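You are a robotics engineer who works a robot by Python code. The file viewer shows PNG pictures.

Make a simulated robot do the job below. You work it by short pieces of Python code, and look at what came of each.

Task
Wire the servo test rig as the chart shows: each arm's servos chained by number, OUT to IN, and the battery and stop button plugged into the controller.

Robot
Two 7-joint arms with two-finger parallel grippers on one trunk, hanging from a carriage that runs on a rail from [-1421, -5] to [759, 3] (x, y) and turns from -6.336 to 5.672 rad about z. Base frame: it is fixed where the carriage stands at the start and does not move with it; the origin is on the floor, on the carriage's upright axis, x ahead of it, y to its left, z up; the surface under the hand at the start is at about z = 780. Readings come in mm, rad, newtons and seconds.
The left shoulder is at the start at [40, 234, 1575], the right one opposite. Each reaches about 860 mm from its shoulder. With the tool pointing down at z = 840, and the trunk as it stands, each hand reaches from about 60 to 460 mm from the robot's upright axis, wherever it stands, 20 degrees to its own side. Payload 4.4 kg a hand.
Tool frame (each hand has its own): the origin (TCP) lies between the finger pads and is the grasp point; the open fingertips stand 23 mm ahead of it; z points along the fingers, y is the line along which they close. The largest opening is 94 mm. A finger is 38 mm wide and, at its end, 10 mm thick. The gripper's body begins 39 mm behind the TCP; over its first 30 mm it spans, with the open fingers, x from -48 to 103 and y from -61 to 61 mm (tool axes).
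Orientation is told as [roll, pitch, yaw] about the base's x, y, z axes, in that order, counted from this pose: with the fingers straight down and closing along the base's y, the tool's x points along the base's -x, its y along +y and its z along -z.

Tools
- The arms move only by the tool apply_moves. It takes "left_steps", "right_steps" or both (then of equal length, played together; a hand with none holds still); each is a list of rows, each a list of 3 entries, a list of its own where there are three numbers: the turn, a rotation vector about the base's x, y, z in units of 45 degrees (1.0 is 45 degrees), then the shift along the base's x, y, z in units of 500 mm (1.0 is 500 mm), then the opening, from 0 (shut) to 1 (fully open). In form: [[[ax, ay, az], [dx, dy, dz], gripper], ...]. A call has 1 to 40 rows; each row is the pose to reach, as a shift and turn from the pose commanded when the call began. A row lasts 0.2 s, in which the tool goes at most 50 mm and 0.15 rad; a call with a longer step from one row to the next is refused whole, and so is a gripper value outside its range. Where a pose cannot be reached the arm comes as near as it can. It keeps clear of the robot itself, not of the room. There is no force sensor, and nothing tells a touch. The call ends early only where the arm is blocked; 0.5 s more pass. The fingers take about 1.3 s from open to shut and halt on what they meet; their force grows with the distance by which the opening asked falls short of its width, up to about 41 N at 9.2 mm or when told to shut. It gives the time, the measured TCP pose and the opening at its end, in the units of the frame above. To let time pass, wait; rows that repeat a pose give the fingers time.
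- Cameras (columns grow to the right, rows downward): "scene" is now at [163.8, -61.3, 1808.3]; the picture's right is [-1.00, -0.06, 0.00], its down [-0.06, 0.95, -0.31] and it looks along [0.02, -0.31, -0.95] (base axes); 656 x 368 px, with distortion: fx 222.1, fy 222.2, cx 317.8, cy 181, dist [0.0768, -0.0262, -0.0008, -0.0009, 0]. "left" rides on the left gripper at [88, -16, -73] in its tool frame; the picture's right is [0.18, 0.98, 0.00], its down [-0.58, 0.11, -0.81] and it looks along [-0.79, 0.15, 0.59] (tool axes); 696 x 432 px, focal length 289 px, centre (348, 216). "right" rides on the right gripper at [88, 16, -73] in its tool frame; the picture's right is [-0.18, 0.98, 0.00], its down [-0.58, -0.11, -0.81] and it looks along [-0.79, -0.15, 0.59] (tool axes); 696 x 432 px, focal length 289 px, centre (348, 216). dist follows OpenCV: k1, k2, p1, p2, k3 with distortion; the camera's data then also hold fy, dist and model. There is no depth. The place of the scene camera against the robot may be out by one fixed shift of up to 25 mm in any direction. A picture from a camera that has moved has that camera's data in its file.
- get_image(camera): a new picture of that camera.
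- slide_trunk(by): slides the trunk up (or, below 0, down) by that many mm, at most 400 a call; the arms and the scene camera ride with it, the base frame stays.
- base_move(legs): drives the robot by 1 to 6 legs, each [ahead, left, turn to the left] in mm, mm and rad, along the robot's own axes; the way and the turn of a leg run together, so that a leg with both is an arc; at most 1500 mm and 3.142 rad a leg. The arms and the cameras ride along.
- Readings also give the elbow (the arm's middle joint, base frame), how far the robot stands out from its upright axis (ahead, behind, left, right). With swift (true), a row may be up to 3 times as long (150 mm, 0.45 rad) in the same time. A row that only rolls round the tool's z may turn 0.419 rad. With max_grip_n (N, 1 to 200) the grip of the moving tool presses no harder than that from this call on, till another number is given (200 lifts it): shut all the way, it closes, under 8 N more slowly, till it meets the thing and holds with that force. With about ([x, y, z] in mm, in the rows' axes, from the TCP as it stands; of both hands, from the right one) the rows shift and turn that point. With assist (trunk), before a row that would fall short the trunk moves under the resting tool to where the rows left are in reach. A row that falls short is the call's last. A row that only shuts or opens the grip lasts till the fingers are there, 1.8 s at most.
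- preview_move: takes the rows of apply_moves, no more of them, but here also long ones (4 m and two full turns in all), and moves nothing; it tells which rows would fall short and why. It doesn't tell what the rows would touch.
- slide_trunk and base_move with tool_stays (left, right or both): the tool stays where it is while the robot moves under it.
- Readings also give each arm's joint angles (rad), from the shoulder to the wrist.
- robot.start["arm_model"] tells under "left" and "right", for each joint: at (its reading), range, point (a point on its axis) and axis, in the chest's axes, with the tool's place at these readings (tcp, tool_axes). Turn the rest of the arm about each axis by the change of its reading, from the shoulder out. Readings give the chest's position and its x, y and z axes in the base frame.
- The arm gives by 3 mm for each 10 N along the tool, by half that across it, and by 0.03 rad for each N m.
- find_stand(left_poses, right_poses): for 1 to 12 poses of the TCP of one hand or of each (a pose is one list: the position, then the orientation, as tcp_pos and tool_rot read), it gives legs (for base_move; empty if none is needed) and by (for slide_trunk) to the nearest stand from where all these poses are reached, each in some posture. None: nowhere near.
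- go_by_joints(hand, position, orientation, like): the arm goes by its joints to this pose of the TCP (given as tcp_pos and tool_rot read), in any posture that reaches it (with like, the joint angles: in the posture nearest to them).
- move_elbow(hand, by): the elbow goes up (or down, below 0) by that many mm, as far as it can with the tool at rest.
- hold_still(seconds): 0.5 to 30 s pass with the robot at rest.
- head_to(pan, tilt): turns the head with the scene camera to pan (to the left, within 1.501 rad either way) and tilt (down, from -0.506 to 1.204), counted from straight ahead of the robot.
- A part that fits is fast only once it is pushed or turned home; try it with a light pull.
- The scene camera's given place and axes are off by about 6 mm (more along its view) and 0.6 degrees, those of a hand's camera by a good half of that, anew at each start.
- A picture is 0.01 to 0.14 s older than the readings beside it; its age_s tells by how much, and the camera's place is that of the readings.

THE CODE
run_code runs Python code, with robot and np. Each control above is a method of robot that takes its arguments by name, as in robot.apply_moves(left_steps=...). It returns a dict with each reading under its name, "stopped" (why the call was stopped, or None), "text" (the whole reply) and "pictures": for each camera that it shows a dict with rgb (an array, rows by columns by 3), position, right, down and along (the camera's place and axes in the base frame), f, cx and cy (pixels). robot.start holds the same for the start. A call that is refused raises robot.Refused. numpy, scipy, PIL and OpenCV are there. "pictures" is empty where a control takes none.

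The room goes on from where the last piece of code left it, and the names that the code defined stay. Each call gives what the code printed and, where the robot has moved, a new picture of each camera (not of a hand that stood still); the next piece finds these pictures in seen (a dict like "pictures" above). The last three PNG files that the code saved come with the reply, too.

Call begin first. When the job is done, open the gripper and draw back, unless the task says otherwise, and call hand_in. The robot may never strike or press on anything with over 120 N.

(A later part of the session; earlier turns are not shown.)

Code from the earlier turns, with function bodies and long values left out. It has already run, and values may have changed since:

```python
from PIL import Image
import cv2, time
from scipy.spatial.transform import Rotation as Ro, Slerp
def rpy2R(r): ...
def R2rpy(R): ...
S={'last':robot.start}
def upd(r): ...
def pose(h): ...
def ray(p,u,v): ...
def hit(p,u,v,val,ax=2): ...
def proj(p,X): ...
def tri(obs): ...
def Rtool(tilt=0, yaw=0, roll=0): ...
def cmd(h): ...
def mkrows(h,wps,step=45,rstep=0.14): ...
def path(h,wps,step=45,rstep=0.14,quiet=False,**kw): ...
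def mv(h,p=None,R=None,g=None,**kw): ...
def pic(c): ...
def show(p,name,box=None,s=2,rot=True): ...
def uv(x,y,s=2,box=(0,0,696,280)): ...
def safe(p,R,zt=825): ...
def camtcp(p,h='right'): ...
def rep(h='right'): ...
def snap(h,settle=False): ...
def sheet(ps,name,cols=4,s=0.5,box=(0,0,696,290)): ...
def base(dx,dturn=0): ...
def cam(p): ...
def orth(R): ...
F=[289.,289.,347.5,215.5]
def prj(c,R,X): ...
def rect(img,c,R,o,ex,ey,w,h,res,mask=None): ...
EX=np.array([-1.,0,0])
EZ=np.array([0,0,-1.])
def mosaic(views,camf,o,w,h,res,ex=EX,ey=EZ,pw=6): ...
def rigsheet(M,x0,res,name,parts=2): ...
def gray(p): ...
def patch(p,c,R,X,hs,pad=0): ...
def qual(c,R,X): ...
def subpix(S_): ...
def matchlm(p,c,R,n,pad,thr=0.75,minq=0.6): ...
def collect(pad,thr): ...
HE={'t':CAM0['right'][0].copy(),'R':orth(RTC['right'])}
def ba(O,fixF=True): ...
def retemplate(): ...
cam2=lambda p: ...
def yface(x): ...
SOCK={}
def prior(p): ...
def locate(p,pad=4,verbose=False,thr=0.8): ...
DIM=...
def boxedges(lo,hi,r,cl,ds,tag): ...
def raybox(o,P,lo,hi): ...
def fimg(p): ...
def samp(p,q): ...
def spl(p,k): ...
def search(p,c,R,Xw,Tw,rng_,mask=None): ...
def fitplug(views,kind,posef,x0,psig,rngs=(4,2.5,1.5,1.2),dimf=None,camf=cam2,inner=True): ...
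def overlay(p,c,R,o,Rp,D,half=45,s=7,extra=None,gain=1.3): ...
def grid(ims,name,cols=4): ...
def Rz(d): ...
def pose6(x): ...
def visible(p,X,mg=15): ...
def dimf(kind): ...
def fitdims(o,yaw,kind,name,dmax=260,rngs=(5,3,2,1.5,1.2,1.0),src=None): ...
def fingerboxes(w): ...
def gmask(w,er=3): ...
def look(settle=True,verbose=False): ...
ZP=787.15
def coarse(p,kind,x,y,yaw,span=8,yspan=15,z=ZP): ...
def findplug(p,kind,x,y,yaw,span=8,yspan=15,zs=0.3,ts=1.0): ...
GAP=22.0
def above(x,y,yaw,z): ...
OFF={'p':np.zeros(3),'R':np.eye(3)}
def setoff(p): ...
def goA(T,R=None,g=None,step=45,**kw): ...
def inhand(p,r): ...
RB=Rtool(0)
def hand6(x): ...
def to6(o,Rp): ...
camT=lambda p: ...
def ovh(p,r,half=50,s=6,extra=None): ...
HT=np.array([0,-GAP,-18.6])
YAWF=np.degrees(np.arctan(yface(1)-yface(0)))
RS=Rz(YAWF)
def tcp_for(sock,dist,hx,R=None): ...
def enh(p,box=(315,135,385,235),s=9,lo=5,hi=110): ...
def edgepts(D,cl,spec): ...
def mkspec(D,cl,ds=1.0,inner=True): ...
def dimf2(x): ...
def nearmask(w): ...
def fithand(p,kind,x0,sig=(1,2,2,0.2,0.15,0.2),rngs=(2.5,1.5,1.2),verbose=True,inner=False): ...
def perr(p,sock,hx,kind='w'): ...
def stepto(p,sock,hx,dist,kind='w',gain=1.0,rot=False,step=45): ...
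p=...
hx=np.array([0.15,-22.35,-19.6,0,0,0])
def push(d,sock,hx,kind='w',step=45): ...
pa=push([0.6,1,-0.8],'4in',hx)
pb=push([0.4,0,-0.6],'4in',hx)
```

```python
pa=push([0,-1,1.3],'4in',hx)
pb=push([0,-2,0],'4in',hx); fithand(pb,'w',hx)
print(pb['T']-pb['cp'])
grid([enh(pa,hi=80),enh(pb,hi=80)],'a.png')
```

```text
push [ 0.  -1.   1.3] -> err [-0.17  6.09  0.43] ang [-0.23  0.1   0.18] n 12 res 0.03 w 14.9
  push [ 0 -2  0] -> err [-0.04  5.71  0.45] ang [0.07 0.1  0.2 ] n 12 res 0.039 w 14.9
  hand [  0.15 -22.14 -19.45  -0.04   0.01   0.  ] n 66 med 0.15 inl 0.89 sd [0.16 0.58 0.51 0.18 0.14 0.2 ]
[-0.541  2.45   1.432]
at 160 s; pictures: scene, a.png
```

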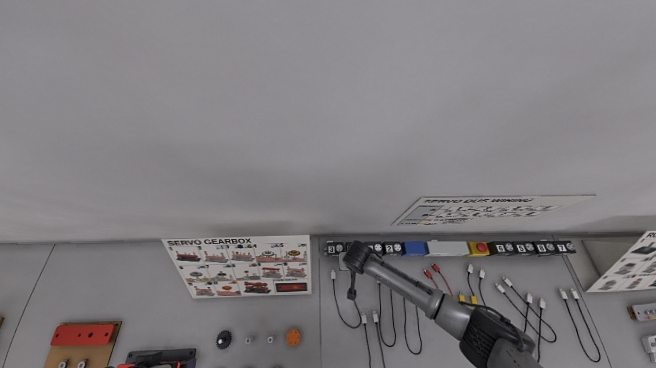

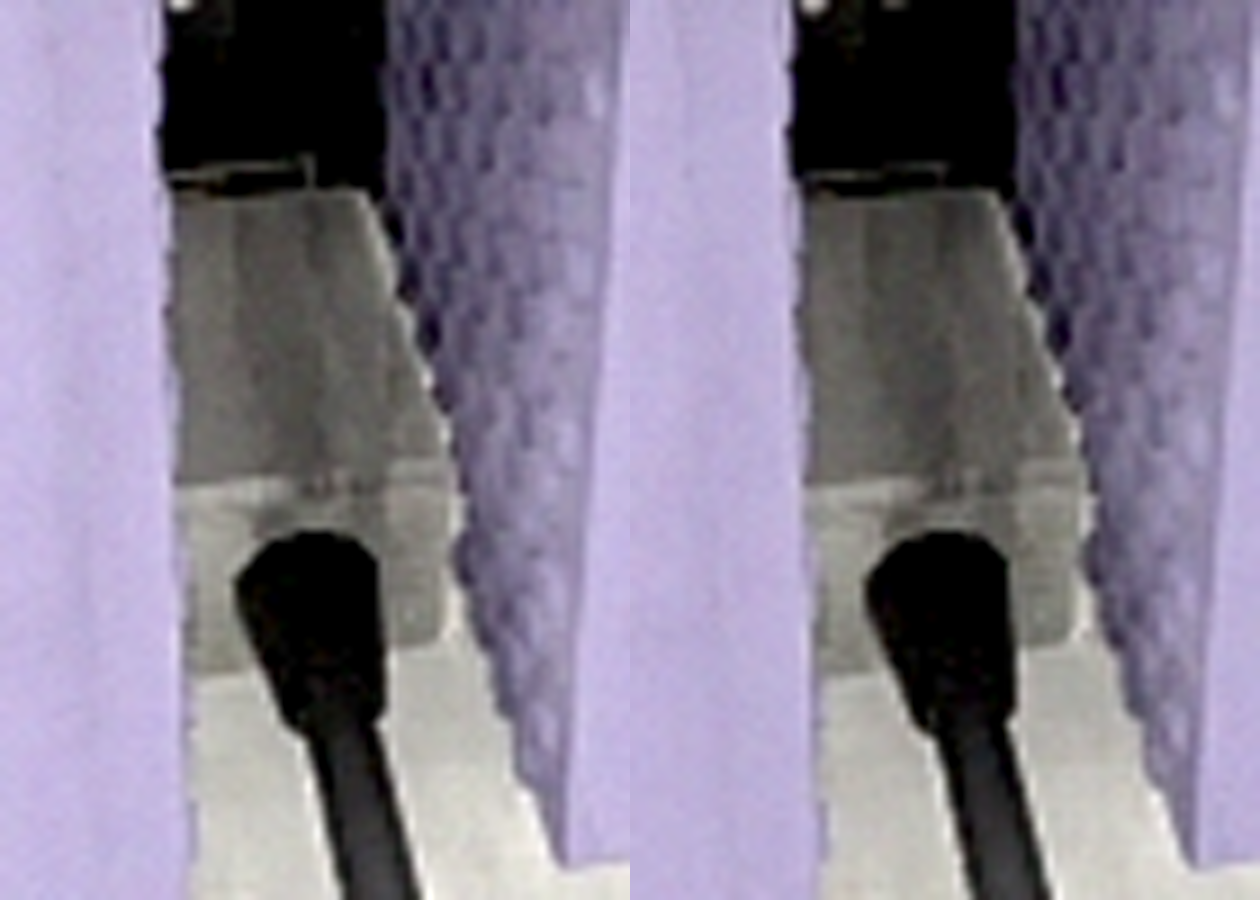

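```python
ps=[]
for i in range(6):
    pb=push([0,-2,0.4 if i<2 else 0],'4in',hx); lag=pb['T']-pb['cp']-np.array([0.5,-1.8,0.15]); print('    lag',lag.round(2)); ps.append(pb)
    if lag[1]>8 or perr(pb,'4in',hx)[0][1]<0.5: break
fithand(pb,'w',hx)
grid([enh(ps[0],hi=80),enh(pb,hi=80)],'a.png')
```

```text
push [ 0.  -2.   0.4] -> err [0.15 4.6  0.44] ang [ 0.19 -0.01  0.28] n 12 res 0.023 w 14.9
    lag [-0.94  5.1   0.93]
  push [ 0.  -2.   0.4] -> err [0.17 3.82 0.44] ang [0.3  0.   0.29] n 12 res 0.021 w 14.9
    lag [-0.92  6.28  0.59]
  push [ 0 -2  0] -> err [0.16 1.34 0.47] ang [ 0.2  -0.02  0.29] n 13 res 0.029 w 14.9
    lag [-0.93  5.83  0.57]
  push [ 0 -2  0] -> err [ 0.16 -0.1   0.44] ang [0.25 0.01 0.24] n 13 res 0.033 w 14.9
    lag [-0.9   6.38  0.57]
  hand [  0.15 -22.43 -19.73  -0.01  -0.    -0.  ] n 48 med 0.14 inl 0.88 sd [0.24 0.9  0.87 0.19 0.15 0.2 ]
at 164 s; pictures: scene, right, a.png
```

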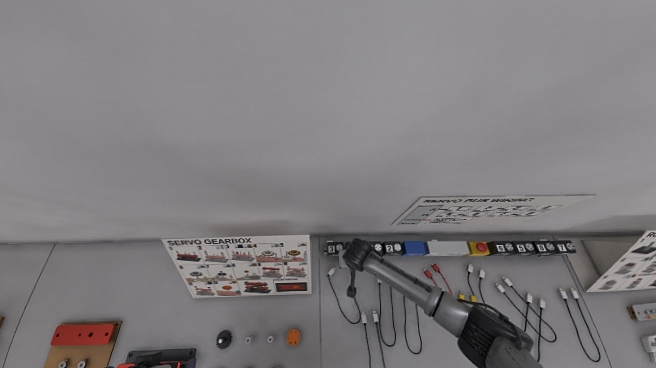

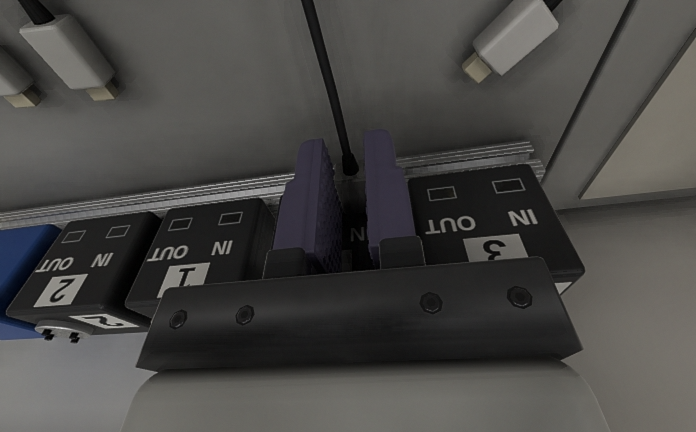

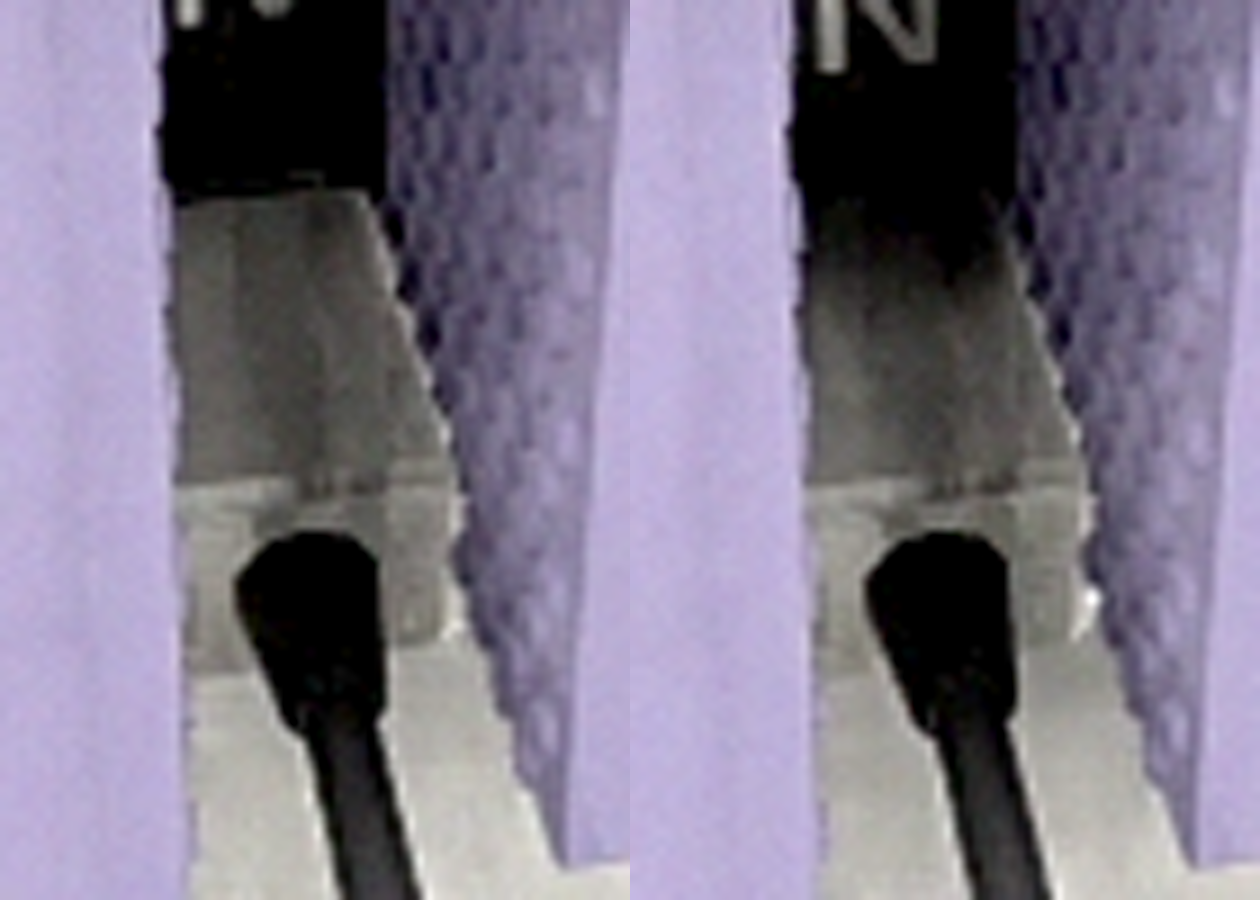

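```python
o0=np.array([0.5,-1.8,0.15])
for d in ([0,-1.5,0],[0,-1.5,0],[-0.5,5,0.3],[0,4,0],[0,3,0],[0,-3,0]):
    pb=push(d,'4in',hx); print('    lag',(pb['T']-pb['cp']-o0).round(2))
fithand(pb,'w',hx)
```

```text
push [ 0.  -1.5  0. ] -> err [ 0.17 -0.18  0.39] ang [0.33 0.03 0.23] n 13 res 0.031 w 14.9
    lag [-0.88  7.77  0.56]
  push [ 0.  -1.5  0. ] -> err [ 0.17 -0.17  0.37] ang [0.46 0.04 0.25] n 13 res 0.021 w 14.9
    lag [-0.89  9.23  0.61]
  push [-0.5  5.   0.3] -> err [ 0.18 -0.18  0.44] ang [0.18 0.01 0.23] n 13 res 0.026 w 14.9
    lag [-0.37  4.32  0.24]
  push [0 4 0] -> err [ 0.17 -0.15  0.52] ang [-0.01 -0.02  0.23] n 13 res 0.024 w 14.9
    lag [-0.37  0.42  0.21]
  push [0 3 0] -> err [ 0.17 -0.08  0.55] ang [-0.32 -0.02  0.24] n 13 res 0.024 w 14.9
    lag [-0.37 -2.41  0.09]
  push [ 0 -3  0] -> err [ 0.17 -0.08  0.54] ang [-0.2  -0.02  0.24] n 13 res 0.033 w 14.9
    lag [-0.38  0.56  0.13]
  hand [  0.14 -22.54 -19.82  -0.    -0.    -0.01] n 47 med 0.17 inl 0.89 sd [0.24 0.9  0.87 0.19 0.15 0.2 ]
at 170 s; pictures: scene
```

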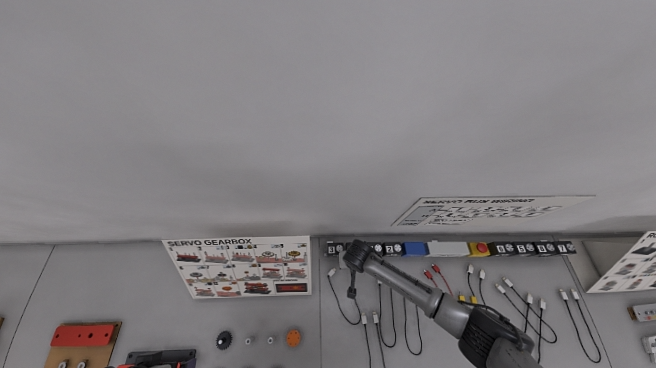

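```python
mv('right',None,None,20/94)
pr=look(); print(perr(pr,'4in',hx))
path('right',[(cmd('right')[0]+[0,1,20],None,None,10),(cmd('right')[0]+[15,30,45],None,27/94,30)])
p=look(verbose=True)
def checkseat(p,sock,kind='w',show_=True):
    r=fitplug([p],kind,pose6,[*SOCK[sock],YAWF,0,0],[1,3,0.15,2,2,2],rngs=(3,2,1.2),inner=False)
    if r is None: print('  seat',sock,'not seen'); return None
    print('  seat',sock,(r['x'][:3]-SOCK[sock]).round(2),r['x'][3:].round(1),'n',r['n'],'inl',round(r['inl'],2)); return r
r=checkseat(p,'4in')
def topview(ps,name,cx,cy,w=300,h=220,res=3.5,z=793,pw=8,ret=False):
    M=mosaic(ps,cam2,[cx,cy,z],int(w*res),int(h*res),res,ex=EX,ey=np.array([0,1.,0]),pw=pw); M=np.clip(M*1.4,0,255).astype(np.uint8); H,W=M.shape[:2]
    for x in range(int(np.ceil((cx-w/2)/20))*20,int(cx+w/2),20):
        u=int(round((cx-x)*res+(W-1)/2)); cv2.line(M,(u,H-8),(u,H),(255,255,0),1); cv2.putText(M,str(x),(u-12,H-11),0,0.38,(255,255,0))
        for y in range(int(np.ceil((cy-h/2)/20))*20,int(cy+h/2),20): cv2.circle(M,(u,int(round((y-cy)*res+(H-1)/2))),1,(0,255,255),-1)
    for y in range(int(np.ceil((cy-h/2)/20))*20,int(cy+h/2),20):
        v=int(round((y-cy)*res+(H-1)/2)); cv2.putText(M,str(y),(2,v+4),0,0.38,(255,255,0))
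    if ret: return M
    Image.fromarray(M).save(name)
topview([p],'a.png',520,-300,260,140,4)
```

```text
right t 170.5 at [ 521.1 -334.8  840.6] err [ 1.3  0.3 -0.2] rerr [0.  0.  0.2] w 19.5
(array([0.524, 0.529, 0.492]), array([-0.186, -0.016,  0.235]))
right t 172.8 at [ 536.3 -304.4  884.8] err [ 1.5  0.7 -1. ] rerr [-0.1  0.   0.2] w 26.9
  loc [ 535.66 -305.72  885.07] n 15 res 0.024 sd [0.03 0.05 0.05] vs prior [-0.55 -0.11 -0.21]
  seat 4in [ 0.11 -0.88  0.03] [ 0.6 -1.4 -1.7] n 92 inl 0.85
at 173 s; pictures: scene, right, a.png
```

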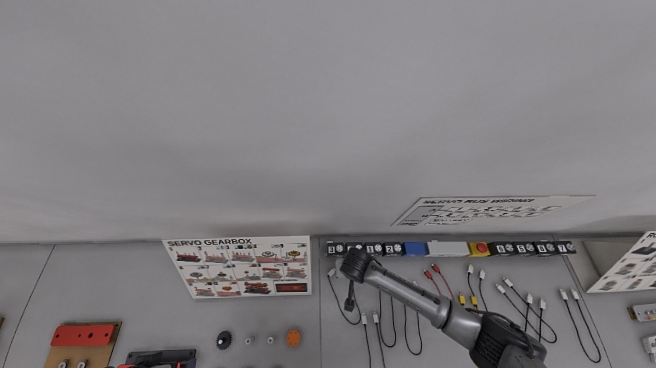

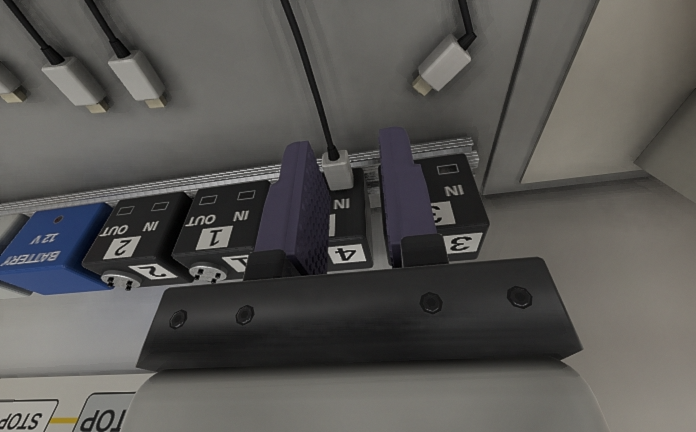

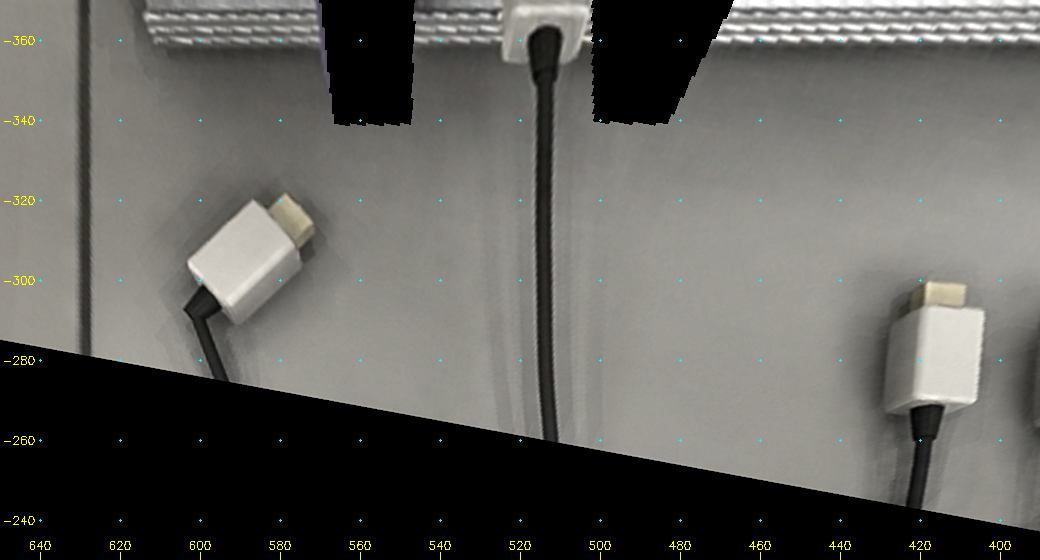

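```python
for uv_ in [(163,286),(543,256),(134,366),(585,349),(150,373),(568,364)]:
    d=HE['R']@np.array([(uv_[0]-F[2])/F[0],(uv_[1]-F[3])/F[0],1]); print(uv_,(HE['t']+d*(-39-HE['t'][2])/d[2]).round(1),(HE['t']+d*(np.sign(d[1])*50-HE['t'][1])/d[1]).round(1))
mv('right',[560,-240,960])
mv('right',[600,-230,1060],Rtool(25,70),1)
rows,_=mkrows('left',[([830,-270,1090],Rtool(0,0),0.3)]); print(robot.preview_move(left_steps=rows)['text'])
mv('left',[830,-270,1090],Rtool(0,0),0.3)
pg=look(); lp,lR=pose('left')
M=rect(pg['rgb'],pg['c'],pg['R'],lp+[-30,0,50],np.array([0,-1.,0]),EZ,900,750,3)[0]; M=np.clip(M*1.5,0,255).astype(np.uint8)
for a in range(-140,150,20):
    for b in range(-60,180,20): cv2.circle(M,(int(449.5+3*a),int(374.5-3*(b-50))),2,(0,255,0) if a and b else (255,0,0),-1)
Image.fromarray(M).save('a.png'); print(pg['c'],lp)
```

```text
(163, 286) [ 24.8 -48.7 -39. ] [ 23.5 -50.  -38.4]
(543, 256) [ 23.7  48.5 -39. ] [ 20.7  50.  -37.5]
(134, 366) [ -86.4 -156.9  -39. ] [ 22.7 -50.  -58.5]
(585, 349) [-86.1 102.9 -39. ] [ 20.7  50.  -58.1]
(150, 373) [-114.3 -168.5  -39. ] [ 17.  -50.  -59.3]
(568, 364) [-131.3  112.2  -39. ] [ 11.4  50.  -59.3]
right t 174.4 at [ 559.7 -240.8  959.1] err [-0.3 -0.8 -0.9] rerr [-0.1  0.   0.2] w 26.9
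right t 176.9 at [ 602.1 -228.5 1061.2] err [2.1 1.5 1.2] rerr [0.2 0.1 0.3] w 93.8
left hand would fall short: row 1, 2, 3, 4 (row 1: joint 4 at its end (1 is at the shoulder); short by 30.0 mm and 0.0 rad; another posture of the arm reaches the last pose; with assist the robot looks for a place from which the rows are in reach)
t: 178.0
left_tcp_pos: [978.3, -98.5, 1057.0]
left_tool_rot: [0.0, -0.001, -1.532]
left_grip_width: 28.5
left_joint angles: [-0.995, 0.761, 0.033, 2.508, 0.421, -1.398, 0.625]
left_elbow: [1139.9, 170.7, 1301.0]
left hand out of reach, approached as far as the arm can: row 1 (row 1: joint 4 at its end (1 is at the shoulder); short by 29.0 mm and 0.0 rad)
right_tcp_pos: [602.8, -228.7, 1060.8]
right_tool_rot: [0.004, -0.433, -0.349]
right_grip_width: 93.8
right_joint angles: [0.461, 0.642, -1.461, 2.313, 0.394, -1.286, 0.33]
right_elbow: [211.6, -180.3, 1193.5]
left joints allow a turn about the tool's z of: [4.363, -2.269]
trunk travel left (down, up): [-613.0, 157.0]
robot x, y, heading: [647.4, 3.4, -1.573]
stands out: [296.0, 251.0, 576.0, 502.0]
chest position: [646.2, 3.1, 1477.4]
chest axes: [[-0.0019, -1.0, 0.0], [1.0, -0.0019, 0.0], [0.0, 0.0, 1.0]]
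head pan, tilt: [0.0, 1.101]
left t 178.0 at [ 978.3  -98.5 1057. ] err [148.3 171.5 -33. ] rerr [-0.1 -0.   2.2] w 28.5
[ 503.026 -176.71  1087.404] [ 978.2  -98.6 1057.1]
at 178 s; pictures: scene, right, left, a.png
```

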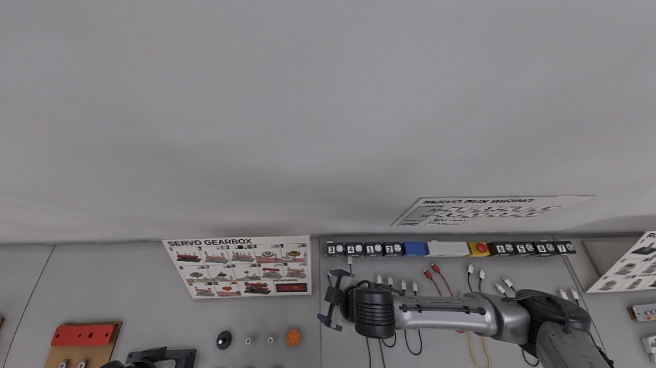

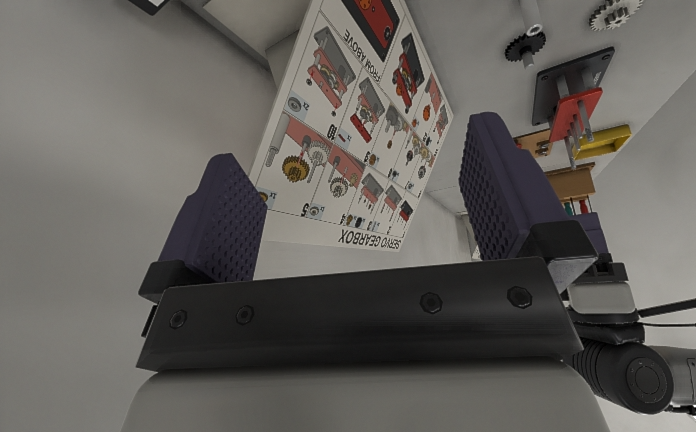

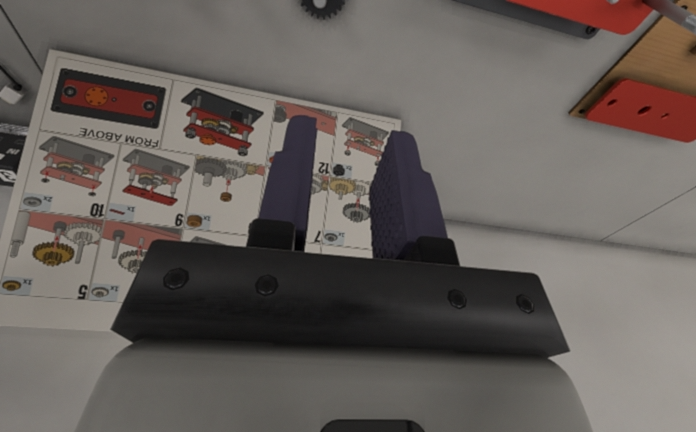

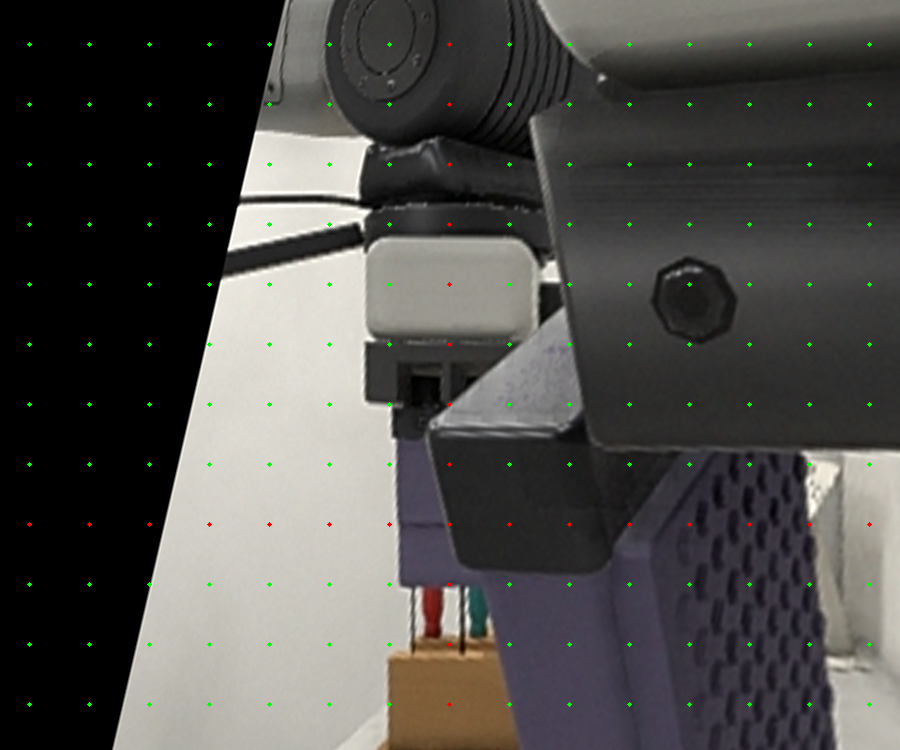

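```python
mv('right',[680,-130,1090],Rtool(50,92),1)
pg=look(); lp,lR=pose('left')
M=rect(pg['rgb'],pg['c'],pg['R'],lp+[-30,0,50],np.array([0,-1.,0]),EZ,900,750,3)[0]; M=np.clip(M*1.5,0,255).astype(np.uint8)
for a in range(-140,150,20):
    for b in range(-60,180,20): cv2.circle(M,(int(449.5+3*a),int(374.5-3*(b-50))),2,(0,255,0) if a and b else (255,0,0),-1)
Image.fromarray(M).save('a.png'); print(pg['c'],lp)
```

```text
right t 180.0 at [ 681.5 -129.7 1089.5] err [ 1.5  0.3 -0.5] rerr [-0.2 -0.3  0.3] w 93.8
[ 568.561 -118.42  1067.104] [ 978.2  -98.6 1057. ]
at 180 s; pictures: scene, right, a.png
```

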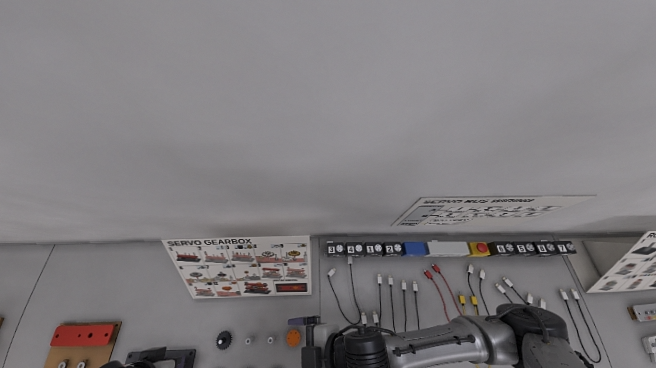

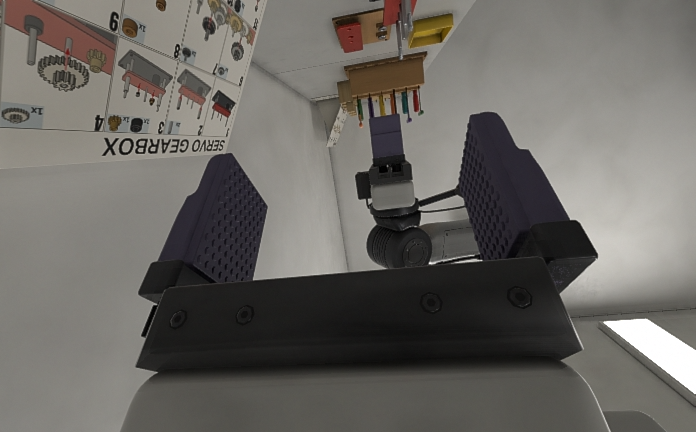

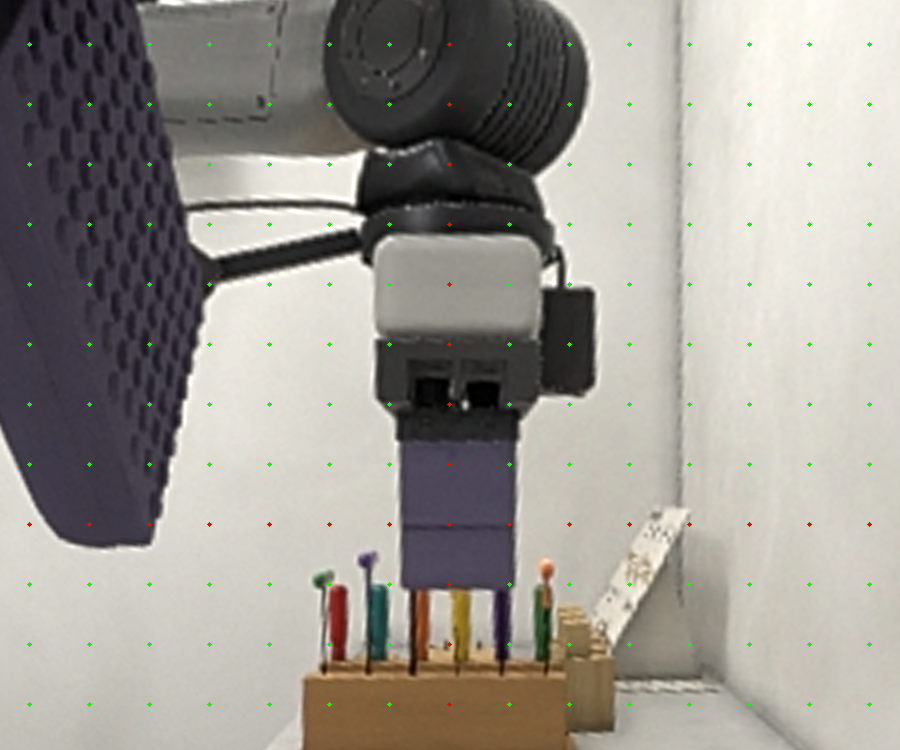

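```python
BODY=np.array([[x,y,-39] for x in(-26,0,26) for y in np.linspace(-51,51,5)]+[[x,y,-43] for x in(-48,-37) for y in(-32,0,32)])
def clear_of_rig(T,R,w=27):
    Fp=np.array([[x,s*(w/2+t),z] for x in(-19,19) for s in(-1,1) for t,z in((0,23),(10,23),(15,2),(15,-38))])
    X=np.array(T)+np.vstack([BODY,Fp])@R.T
    m=np.maximum(X[:,1]-yface(X[:,0]),X[:,2]-874)
    rail=np.maximum(X[:,1]+350,X[:,2]-811)
    return min(m.min(),rail.min())
def travel(T,R,g=None,z=880):
    c=cmd('right')[0]; T=np.array(T,float)-OFF['p']; Rc=OFF['R'].T@R; w=[]
    if c[2]<z-8: w.append(([c[0],c[1],z],None,None,25))
    w.append(([T[0],T[1],max(z,T[2])],Rc,g,45))
    if T[2]<z-1: w.append((T,Rc,g,25))
    return path('right',w,quiet=True)
def footprint(M,cx,cy,res,T,yaw,w,col=(255,0,0)):
    H,W=M.shape[:2]
    for s in(-1,1):
        q=np.array([np.array(T[:2])+Rz(yaw)[:2,:2]@[s*(w/2+a),b] for a,b in((0,-19),(10,-19),(10,19),(0,19))])
        cv2.polylines(M,[np.stack([(cx-q[:,0])*res+(W-1)/2,(q[:,1]-cy)*res+(H-1)/2],1).round().astype(np.int32)],True,col,1)
ST={}
def hover(kind,x,y,yaw,name='a.png',w=27,tyaw=None,span=8,yspan=15):
    ty=float(np.clip(yaw,-25,25)) if tyaw is None else tyaw
    T=np.array([x,y,878.])+Rz(yaw)@[0,12,0]+Rz(ty)@[0,8,0]
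    travel(T,Rtool(0,ty),w/94); p=look(verbose=True); setoff(p)
    r=findplug(p,kind,x,y,yaw,span,yspan); x,y,z,yaw=r['x'][:4]
    ST.update(kind=kind,plug=r['x'].copy(),ph=p,fit=r)
    print('  clear',round(clear_of_rig(above(x,y,yaw,805),Rtool(0,yaw),w),1))
    if name:
        M=topview([p],None,x,y+15,150,120,4.5,z=786,ret=True); footprint(M,x,y+15,4.5,above(x,y,yaw,0),yaw,w)
        o=overlay(p,p['c'],p['R'],*r['pose'],DIM[kind],half=45,s=6); Image.fromarray(np.hstack([M,o])).save(name)
    return r
def square(tyaw,newT,newyaw,w=36,gap=12):
    x,y,z,yaw=ST['plug'][:4]; T=np.array([x,y,807.])+Rz(yaw)@[0,gap,0]
    cl=clear_of_rig(T,Rtool(0,tyaw),w); print('  clear',round(cl,1)); assert cl>3
    goA(T+[0,0,68],Rtool(0,tyaw),w/94); goA(T+[0,0,12],step=25); goA(T,step=8)
    path('right',[(None,None,0)],quiet=True,max_grip_n=12); print('  width',S['last']['right_grip_width'])
    ST['sq']=look(False)
    N=np.array([*newT,807.]); Rc=OFF['R'].T@Rtool(0,newyaw); c=cmd('right')[0]
    path('right',[(c+[0,0,5],None,None,5),(N-OFF['p']+[0,0,5],Rc,None,15),(N-OFF['p']+[0,0,0.3],Rc,None,3)],quiet=True)
    path('right',[(None,None,27/94)],quiet=True,max_grip_n=200)
    path('right',[(cmd('right')[0]+[0,0,20],None,None,12)],quiet=True)
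    o=N+Rz(newyaw)@[0,-gap,0]; return o[0],o[1],newyaw
mv('right',[600,-230,1000],Rtool(0,0),27/94)
hover('w',581,-313,-47,'a.png')
```

```text
right t 183.5 at [ 602.  -232.4 1001.4] err [ 2.  -2.4  1.4] rerr [-0.1  0.1  0.3] w 26.6
  loc [ 595.54 -296.89  879.87] n 2 res 0.017 sd [0.23 0.36 0.31] vs prior [-0.86  0.26  0.16]
  plug [ 581.14 -315.08  787.15  -46.78   -0.12   -0.16] n 165 med 0.19 inl 0.81 score 17.8
  clear 2.2
at 185 s; pictures: scene, right, a.png
```

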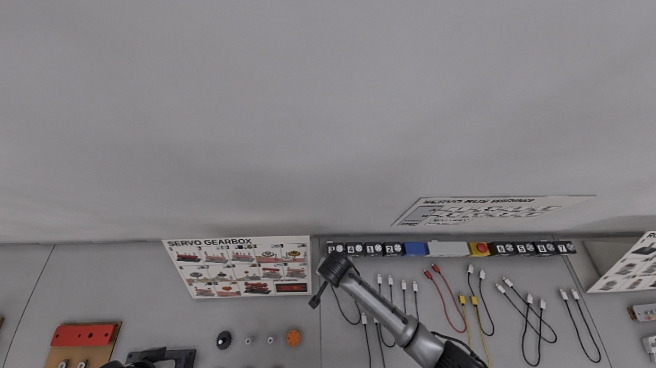

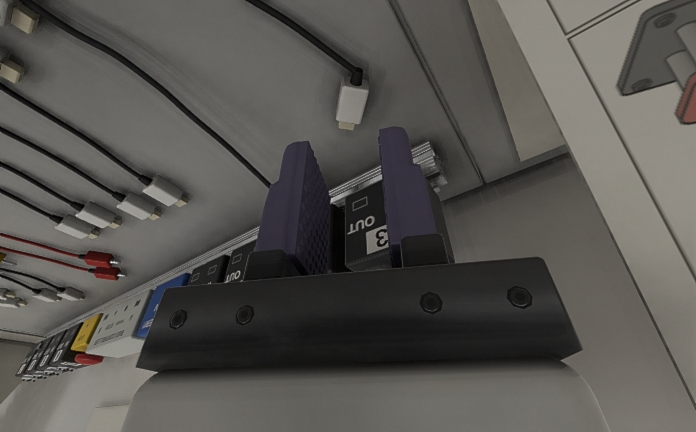

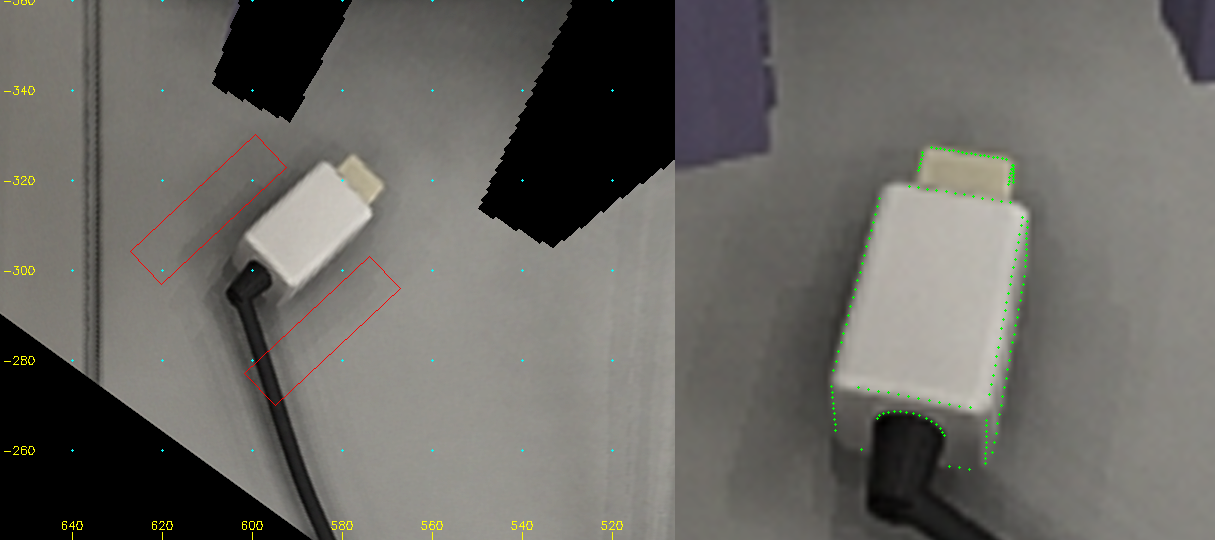

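```python
a=square(-22,(578,-304),8)
hover('w',*a,'a.png')
```

```text
clear -5.0
Traceback (most recent call last):
  File "code39", line 2, in <module>
    a=square(-22,(578,-304),8)
  File "code38", line 34, in square
    cl=clear_of_rig(T,Rtool(0,tyaw),w); print('  clear',round(cl,1)); assert cl>3
                                                                             ^^^^
AssertionError
at 185 s; pictures: none, as the robot has not moved
```

```python
def clear_of_rig(T,R,w=27):
    Fp=np.array([[x,s*(w/2+t),z] for x in(-19,19) for s in(-1,1) for t,z in((0,23),(10,23),(15,2),(15,-38))])
    X=np.array(T)+np.vstack([BODY,Fp])@R.T
    return np.maximum(X[:,1]-yface(X[:,0]),X[:,2]-874).min()
def square(tyaw,new,w=32,tilt=20,rear=27,lift=5,zt=1.8):
    # grasp with a leaning tool whose lowest finger corner is 'rear' mm behind the plug's front; set it down at new=(x,y,yaw)
    x,y,z,yaw=ST['plug'][:4]; t=np.radians(tilt); cy_=19*np.cos(t)-23*np.sin(t); cz=19*np.sin(t)+23*np.cos(t)
    def tc(x,y,yaw,ty): return np.array([x,y,781.1+zt+cz])+Rz(yaw)@[0,12,0]+Rz(ty)@[0,rear-12-cy_,0]
    T=tc(x,y,yaw,tyaw); N=tc(*new,new[2]); R=Rtool(tilt,tyaw)
    cl=min(clear_of_rig(T,R,w),clear_of_rig(N,Rtool(tilt,new[2]),w)); print('  clear',round(cl,1)); assert cl>4
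    goA(T+[0,0,66],R,w/94); goA(T+[0,0,16],step=25)
    p=look(); r=findplug(p,ST['kind'],x,y,yaw,3,2.5,zs=0.5); d=tc(*r['x'][[0,1,3]],tyaw)+[0,0,r['x'][2]-ZP]-p['T']; print('  corr',d.round(1))
    assert np.linalg.norm(d-[0,0,-16])<6
    path('right',[(cmd('right')[0]+d,None,None,8)],quiet=True)
    path('right',[(None,None,0)],quiet=True,max_grip_n=15); print('  width',S['last']['right_grip_width'])
    ST['sq']=look(False)
    Rc=OFF['R'].T@Rtool(tilt,new[2]); c=cmd('right')[0]; N=c+N-T
    path('right',[(c+[0,0,lift],None,None,5),(N+[0,0,lift],Rc,None,15),(N+[0,0,0.5],Rc,None,4)],quiet=True)
    path('right',[(None,None,27/94)],quiet=True,max_grip_n=200)
    path('right',[(cmd('right')[0]+[0,0,20],None,None,12)],quiet=True)
    return new
a=square(-32,(576,-306,8))
hover('w',*a,'a.png')
```

```text
clear 13.0
  plug [ 581.38 -315.52  787.44  -46.77    0.28    0.31] n 111 med 0.22 inl 0.68 score 10.8
  corr [  1.9   0.7 -12.4]
  width 15.1
  loc [ 572.94 -286.74  876.87] n 11 res 0.034 sd [0.04 0.1  0.08] vs prior [ 0.08  0.1  -0.01]
  plug [ 579.42 -314.4   787.15   -8.72    0.12   -0.07] n 91 med 0.52 inl 0.48 score 8.1
  clear 13.4
at 197 s; pictures: scene, right, a.png
```

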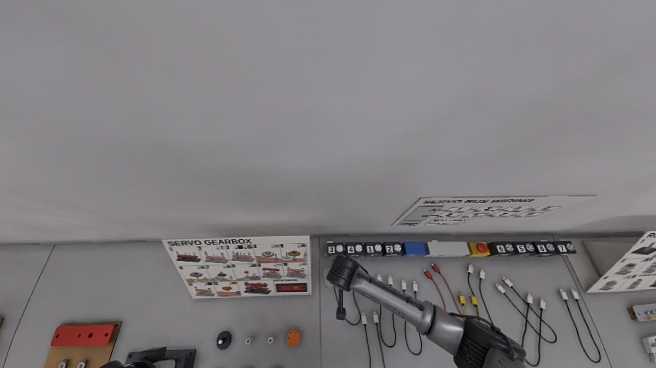

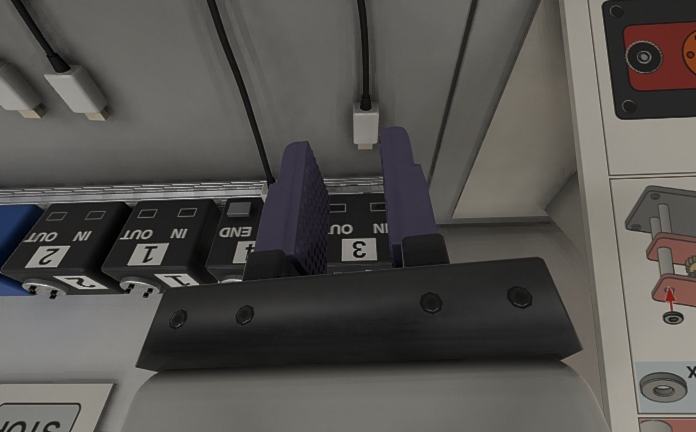

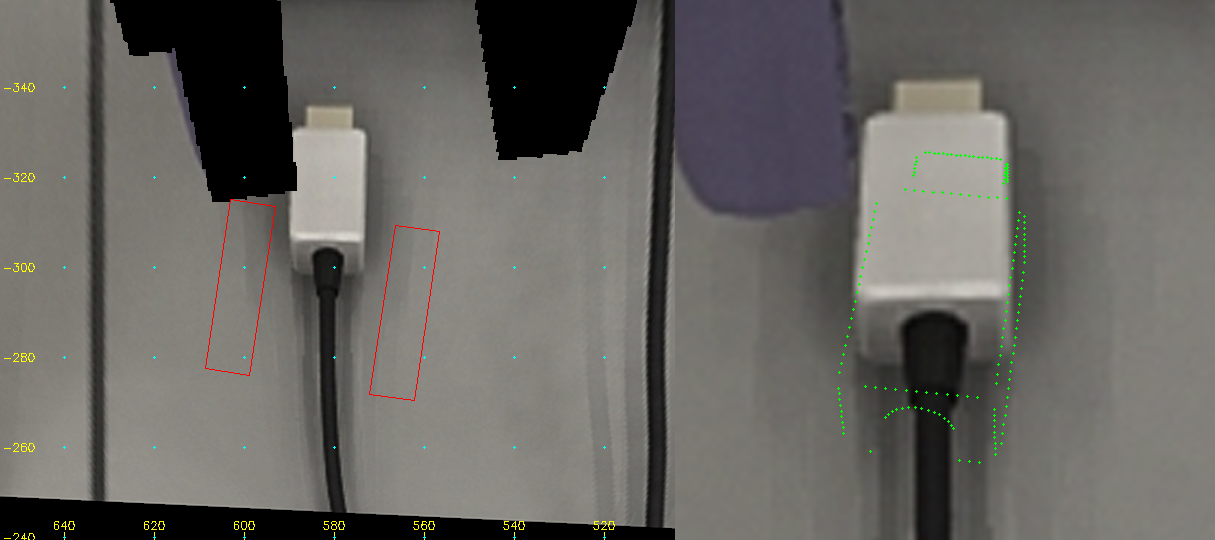

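```python
def pick(w=27,lift=36):
    kind=ST['kind']; x,y,z,yaw=ST['plug'][:4]; R=Rtool(0,yaw)
    cl=clear_of_rig(above(x,y,yaw,805),R,w); assert cl>3.5,cl
    goA(above(x,y,yaw,870),R,w/94); goA(above(x,y,yaw,818),R,step=22)
    p1=look(); b=coarse(p1,kind,x,y,yaw,3.5,2.5); h0=to6(p1['TR'].T@(np.array(b[1:4])-p1['T']),p1['TR'].T@Rz(b[4]))
    f1=fithand(p1,kind,h0,(1.5,1.5,0.6,1.5,.15,.2)); h1=f1['x']
    assert abs(h1[0])<4 and abs(h1[1]+GAP)<5 and f1['inl']>0.65,(h1,f1['inl'])
    d=Rz(yaw)@(h1[:3]-HT)
    path('right',[(cmd('right')[0]+d,None,None,10)],quiet=True)
    p2=look(); b=coarse(p2,kind,*(p2['T']+p2['TR']@RB.T@HT)[:2],yaw,2.8,0.1); h0=to6(p2['TR'].T@(np.array(b[1:4])-p2['T']),p2['TR'].T@Rz(yaw))
    f2=fithand(p2,kind,h0,(1.5,1.5,0.5,1.5,.1,.2)); print('  z by readings',round(ZP-p2['T'][2],2))
    h2=f2['x']
    if abs(h2[1]+GAP)>1.3 or h2[2]<-20.3:
        d=Rz(yaw)@(h2[:3]-HT); print('  extra corr',d.round(1)); path('right',[(cmd('right')[0]+d,None,None,10)],quiet=True)
        p2=look(); b=coarse(p2,kind,*(p2['T']+p2['TR']@RB.T@HT)[:2],yaw,2.8,0.1); h0=to6(p2['TR'].T@(np.array(b[1:4])-p2['T']),p2['TR'].T@Rz(yaw))
        f2=fithand(p2,kind,h0,(1.5,1.5,0.5,1.5,.1,.2)); h2=f2['x']
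    path('right',[(None,None,0)],quiet=True); wd=S['last']['right_grip_width']; print('  width',wd); assert 14<wd<16
    path('right',[(cmd('right')[0]+[0,0,lift],None,None,12)],quiet=True)
    ST.update(p1=p1,f1=f1,p2=p2,f2=f2,hx=np.array([0.12,h2[1],h2[2],0,h2[4],0]))
    setoff(look())
def preinsert(sock,zup=14,dist=25):
    kind=ST['kind']; hx=ST['hx']; R=Rtool(0,YAWF); T=tcp_for(sock,dist,hx); c=cmd('right')[0]; Rc=OFF['R'].T@R; Tc=T-OFF['p']
    w=[([c[0],c[1],Tc[2]+zup],None,None,15),(Tc+[0,6,zup],Rc,None,18),(Tc+[0,3,0],Rc,None,10),(Tc,Rc,None,10)]
    path('right',w,quiet=True)
    p=look(verbose=True); f=fithand(p,kind,hx,(0.15,0.45,0.35,0.1,0.15,0.1)); f_=fithand(p,kind,hx,(1,2,2,0.2,1,0.2))
    ST.update(hx=f['x'].copy(),p5=p,f5=f,p=p); print('  err',*perr(p,sock,ST['hx'],kind))
    return p
HT=np.array([0,-GAP,-18.4])
r=findplug(ST['ph'],'w',581,-325,0); ST['plug']=r['x']
pick(); preinsert('3out')
grid([ovh(ST[a],ST[b],36,6) for a,b in(('p1','f1'),('p2','f2'),('p5','f5'))],'a.png',3)
```

```text
plug [ 581.17 -325.19  787.18   -0.8     0.35   -0.04] n 126 med 0.08 inl 0.95 score 16.5
  hand [ -0.7  -22.26 -30.51  -0.27  -0.01  -0.19] n 110 med 0.13 inl 0.99 sd [0.08 0.35 0.34 0.26 0.14 0.19]
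  hand [  0.77 -22.   -17.59  -0.22   0.04  -0.18] n 100 med 0.11 inl 0.96 sd [0.08 0.33 0.28 0.27 0.1  0.19]
  z by readings -17.67
  width 14.7
  loc [ 558.78 -310.28  838.74] n 7 res 0.034 sd [0.11 0.17 0.12] vs prior [-0.78 -0.4   1.47]
  hand [  0.2  -22.19 -17.63  -0.01   0.07   0.  ] n 62 med 0.15 inl 0.9 sd [0.08 0.26 0.22 0.1  0.14 0.1 ]
  hand [  0.27 -22.02 -17.53   0.01   0.31   0.01] n 62 med 0.13 inl 0.9 sd [0.2  0.82 0.63 0.18 0.42 0.2 ]
  err [-0.925 26.108 -0.032] [ 0.191 -0.075 -0.012]
at 205 s; pictures: scene, right, a.png
```

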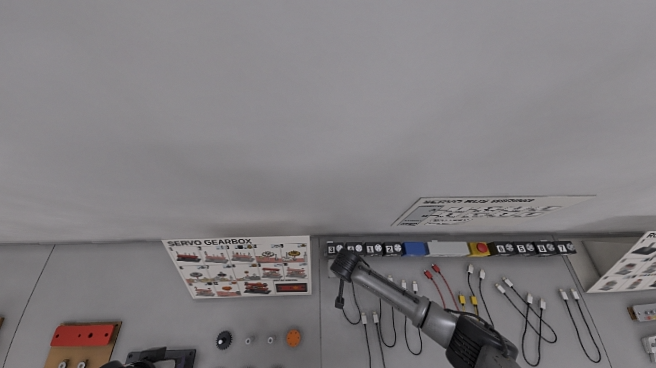

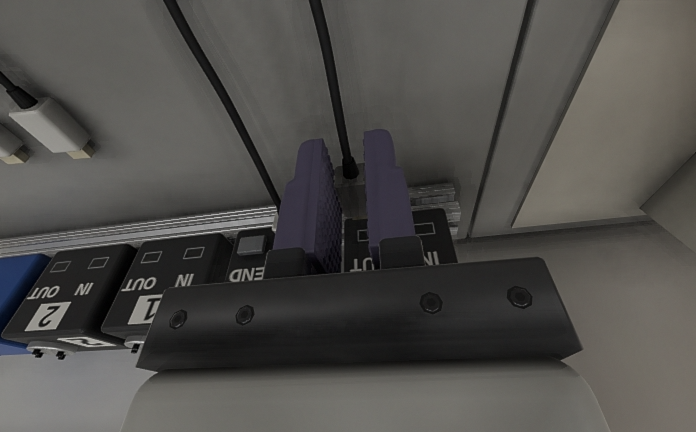

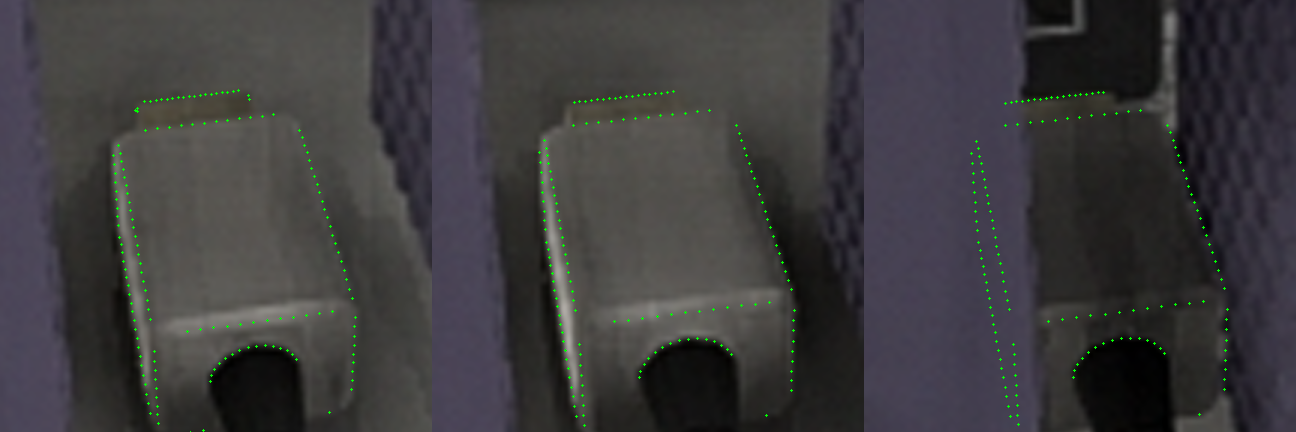

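```python
AIM=np.array([0.1,0,0.2])
def align(sock,tol=0.5):
    kind=ST['kind']; hx=ST['hx']; p=ST['p']; l=DIM[kind]['l']; hist=[]
    def go(dist,gain):
        nonlocal p
        e,ang=perr(p,sock,hx,kind); e=e-AIM; R=None
        if np.abs(ang).max()>0.5: R=Ro.from_rotvec(-np.radians(ang)).as_matrix()@cmd('right')[1]
        path('right',[(cmd('right')[0]+RS@np.array([-e[0]*gain,dist-e[1],-e[2]*gain]),R)],quiet=True)
        p=look(); e,ang=perr(p,sock,hx,kind); hist.append(e.round(1).tolist()); assert p['nlm']>=3 and p['res']<0.12,(p['nlm'],p['res'])
        return e-AIM
    e=perr(p,sock,hx,kind)[0]
    for dist,g in((l+11,1),(l+7,0.7),(l+3.5,0.6)):
        if e[1]>dist+1: e=go(dist,g)
    for k in range(8):
        if max(abs(e[0]),abs(e[2]))<tol+0.03*k and e[1]>l+0.3: break
        e=go(max(l+2,e[1]-1.2) if e[1]>l+2.4 else l+5,0.6)
    print('  align',hist,'n',p['nlm']); ST['p']=p; ST['o0']=p['T']-p['cp']; return p
def drive(sock,maxlag=9.5):
    kind=ST['kind']; hx=ST['hx']; p=ST['p']; l=DIM[kind]['l']; o0=ST['o0']; log=[]; home=False
    e=perr(p,sock,hx,kind)[0]; lag=np.zeros(3); d=np.array([-(e-AIM)[0]*0.5,-(e[1]-l+2),-(e-AIM)[2]*0.5])
    for k in range(16):
        path('right',[(cmd('right')[0]+RS@d,None,None,2.0)],quiet=True); p=look(); e0=e; e=perr(p,sock,hx,kind)[0]; lag=RS.T@(p['T']-p['cp']-o0)
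        log.append((e.round(2).tolist(),lag.round(1).tolist()))
        assert p['nlm']>=3 and p['res']<0.15,(p['nlm'],p['res'])
        if e[1]<0.4 and e0[1]-e[1]<0.25 and lag[1]>7.3: home=True; break
        if lag[1]>maxlag-0.5: break
        d=np.array([0,-min(3,maxlag-lag[1]+(1.0 if e[1]>1.5 and e0[1]-e[1]>1 else 0)),0])
        if e[1]<0.4: d[1]=-min(3,max(1.2,8.2-lag[1]))
        if e[1]<l-2.3: d[[0,2]]=np.clip(0.6*lag[[0,2]],-0.8,0.8)*(np.abs(lag[[0,2]])>0.5)
        else: d[[0,2]]=np.clip(-0.6*(e-AIM)[[0,2]],-0.6,0.6)
    for a in log: print('   ',a)
    ST.update(p=p,lag=lag,e=e); print('  home' if home else '  NOT HOME'); return home
def unload(sock,pull=True):
    kind=ST['kind']; hx=ST['hx']; lag=ST['lag']; o0=ST['o0']; e0=ST['e']
    path('right',[(cmd('right')[0]+RS@(lag*[0.8,1,0.8]+[0,2.5 if pull else 0,0]),None,None,3)],quiet=True); p=look()
    e=perr(p,sock,hx,kind)[0]; lag=RS.T@(p['T']-p['cp']-o0); print('  pull',e.round(2),'lag',lag.round(1)); ok=e[1]-e0[1]<0.4
    if pull: path('right',[(cmd('right')[0]+RS@(lag*[0.8,1,0.8]+[0,-0.3,0]),None,None,3)],quiet=True)
    ST.update(p=p,e=e,lag=np.zeros(3)); return ok
def release(sock,w=20):
    path('right',[(None,None,w/94)],quiet=True)
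    c=cmd('right')[0]; path('right',[(c+[0,1,20],None,None,10),(c+[0,25,42],None,27/94,25)],quiet=True)
    p=look(); setoff(p); ST['p']=p; ST['seat']=checkseat(p,sock,ST['kind']); return p
align('3out'); ok=drive('3out')
if ok and unload('3out'): release('3out')
```

```text
align [[1.6, 17.5, -0.3], [0.4, 14.0, 0.6], [0.3, 11.0, 0.5]] n 8
    ([0.24, 6.81, 0.66], [0.0, 1.3, 0.4])
    ([0.16, 5.33, 0.55], [-0.1, 2.8, 0.3])
    ([0.19, 4.16, 0.56], [-0.0, 4.6, 0.4])
    ([0.17, 1.45, 0.58], [-0.0, 4.8, 0.4])
    ([0.2, 0.19, 0.56], [0.1, 6.5, 0.5])
    ([0.24, 0.18, 0.55], [0.1, 8.2, 0.5])
  home
  pull [0.37 0.48 0.82] lag [ 0.1 -1.9 -0.1]
  seat 3out [ 0.3  -0.86  0.03] [ 0.7 -0.9 -1. ] n 94 inl 0.94
at 221 s; pictures: scene, right
```

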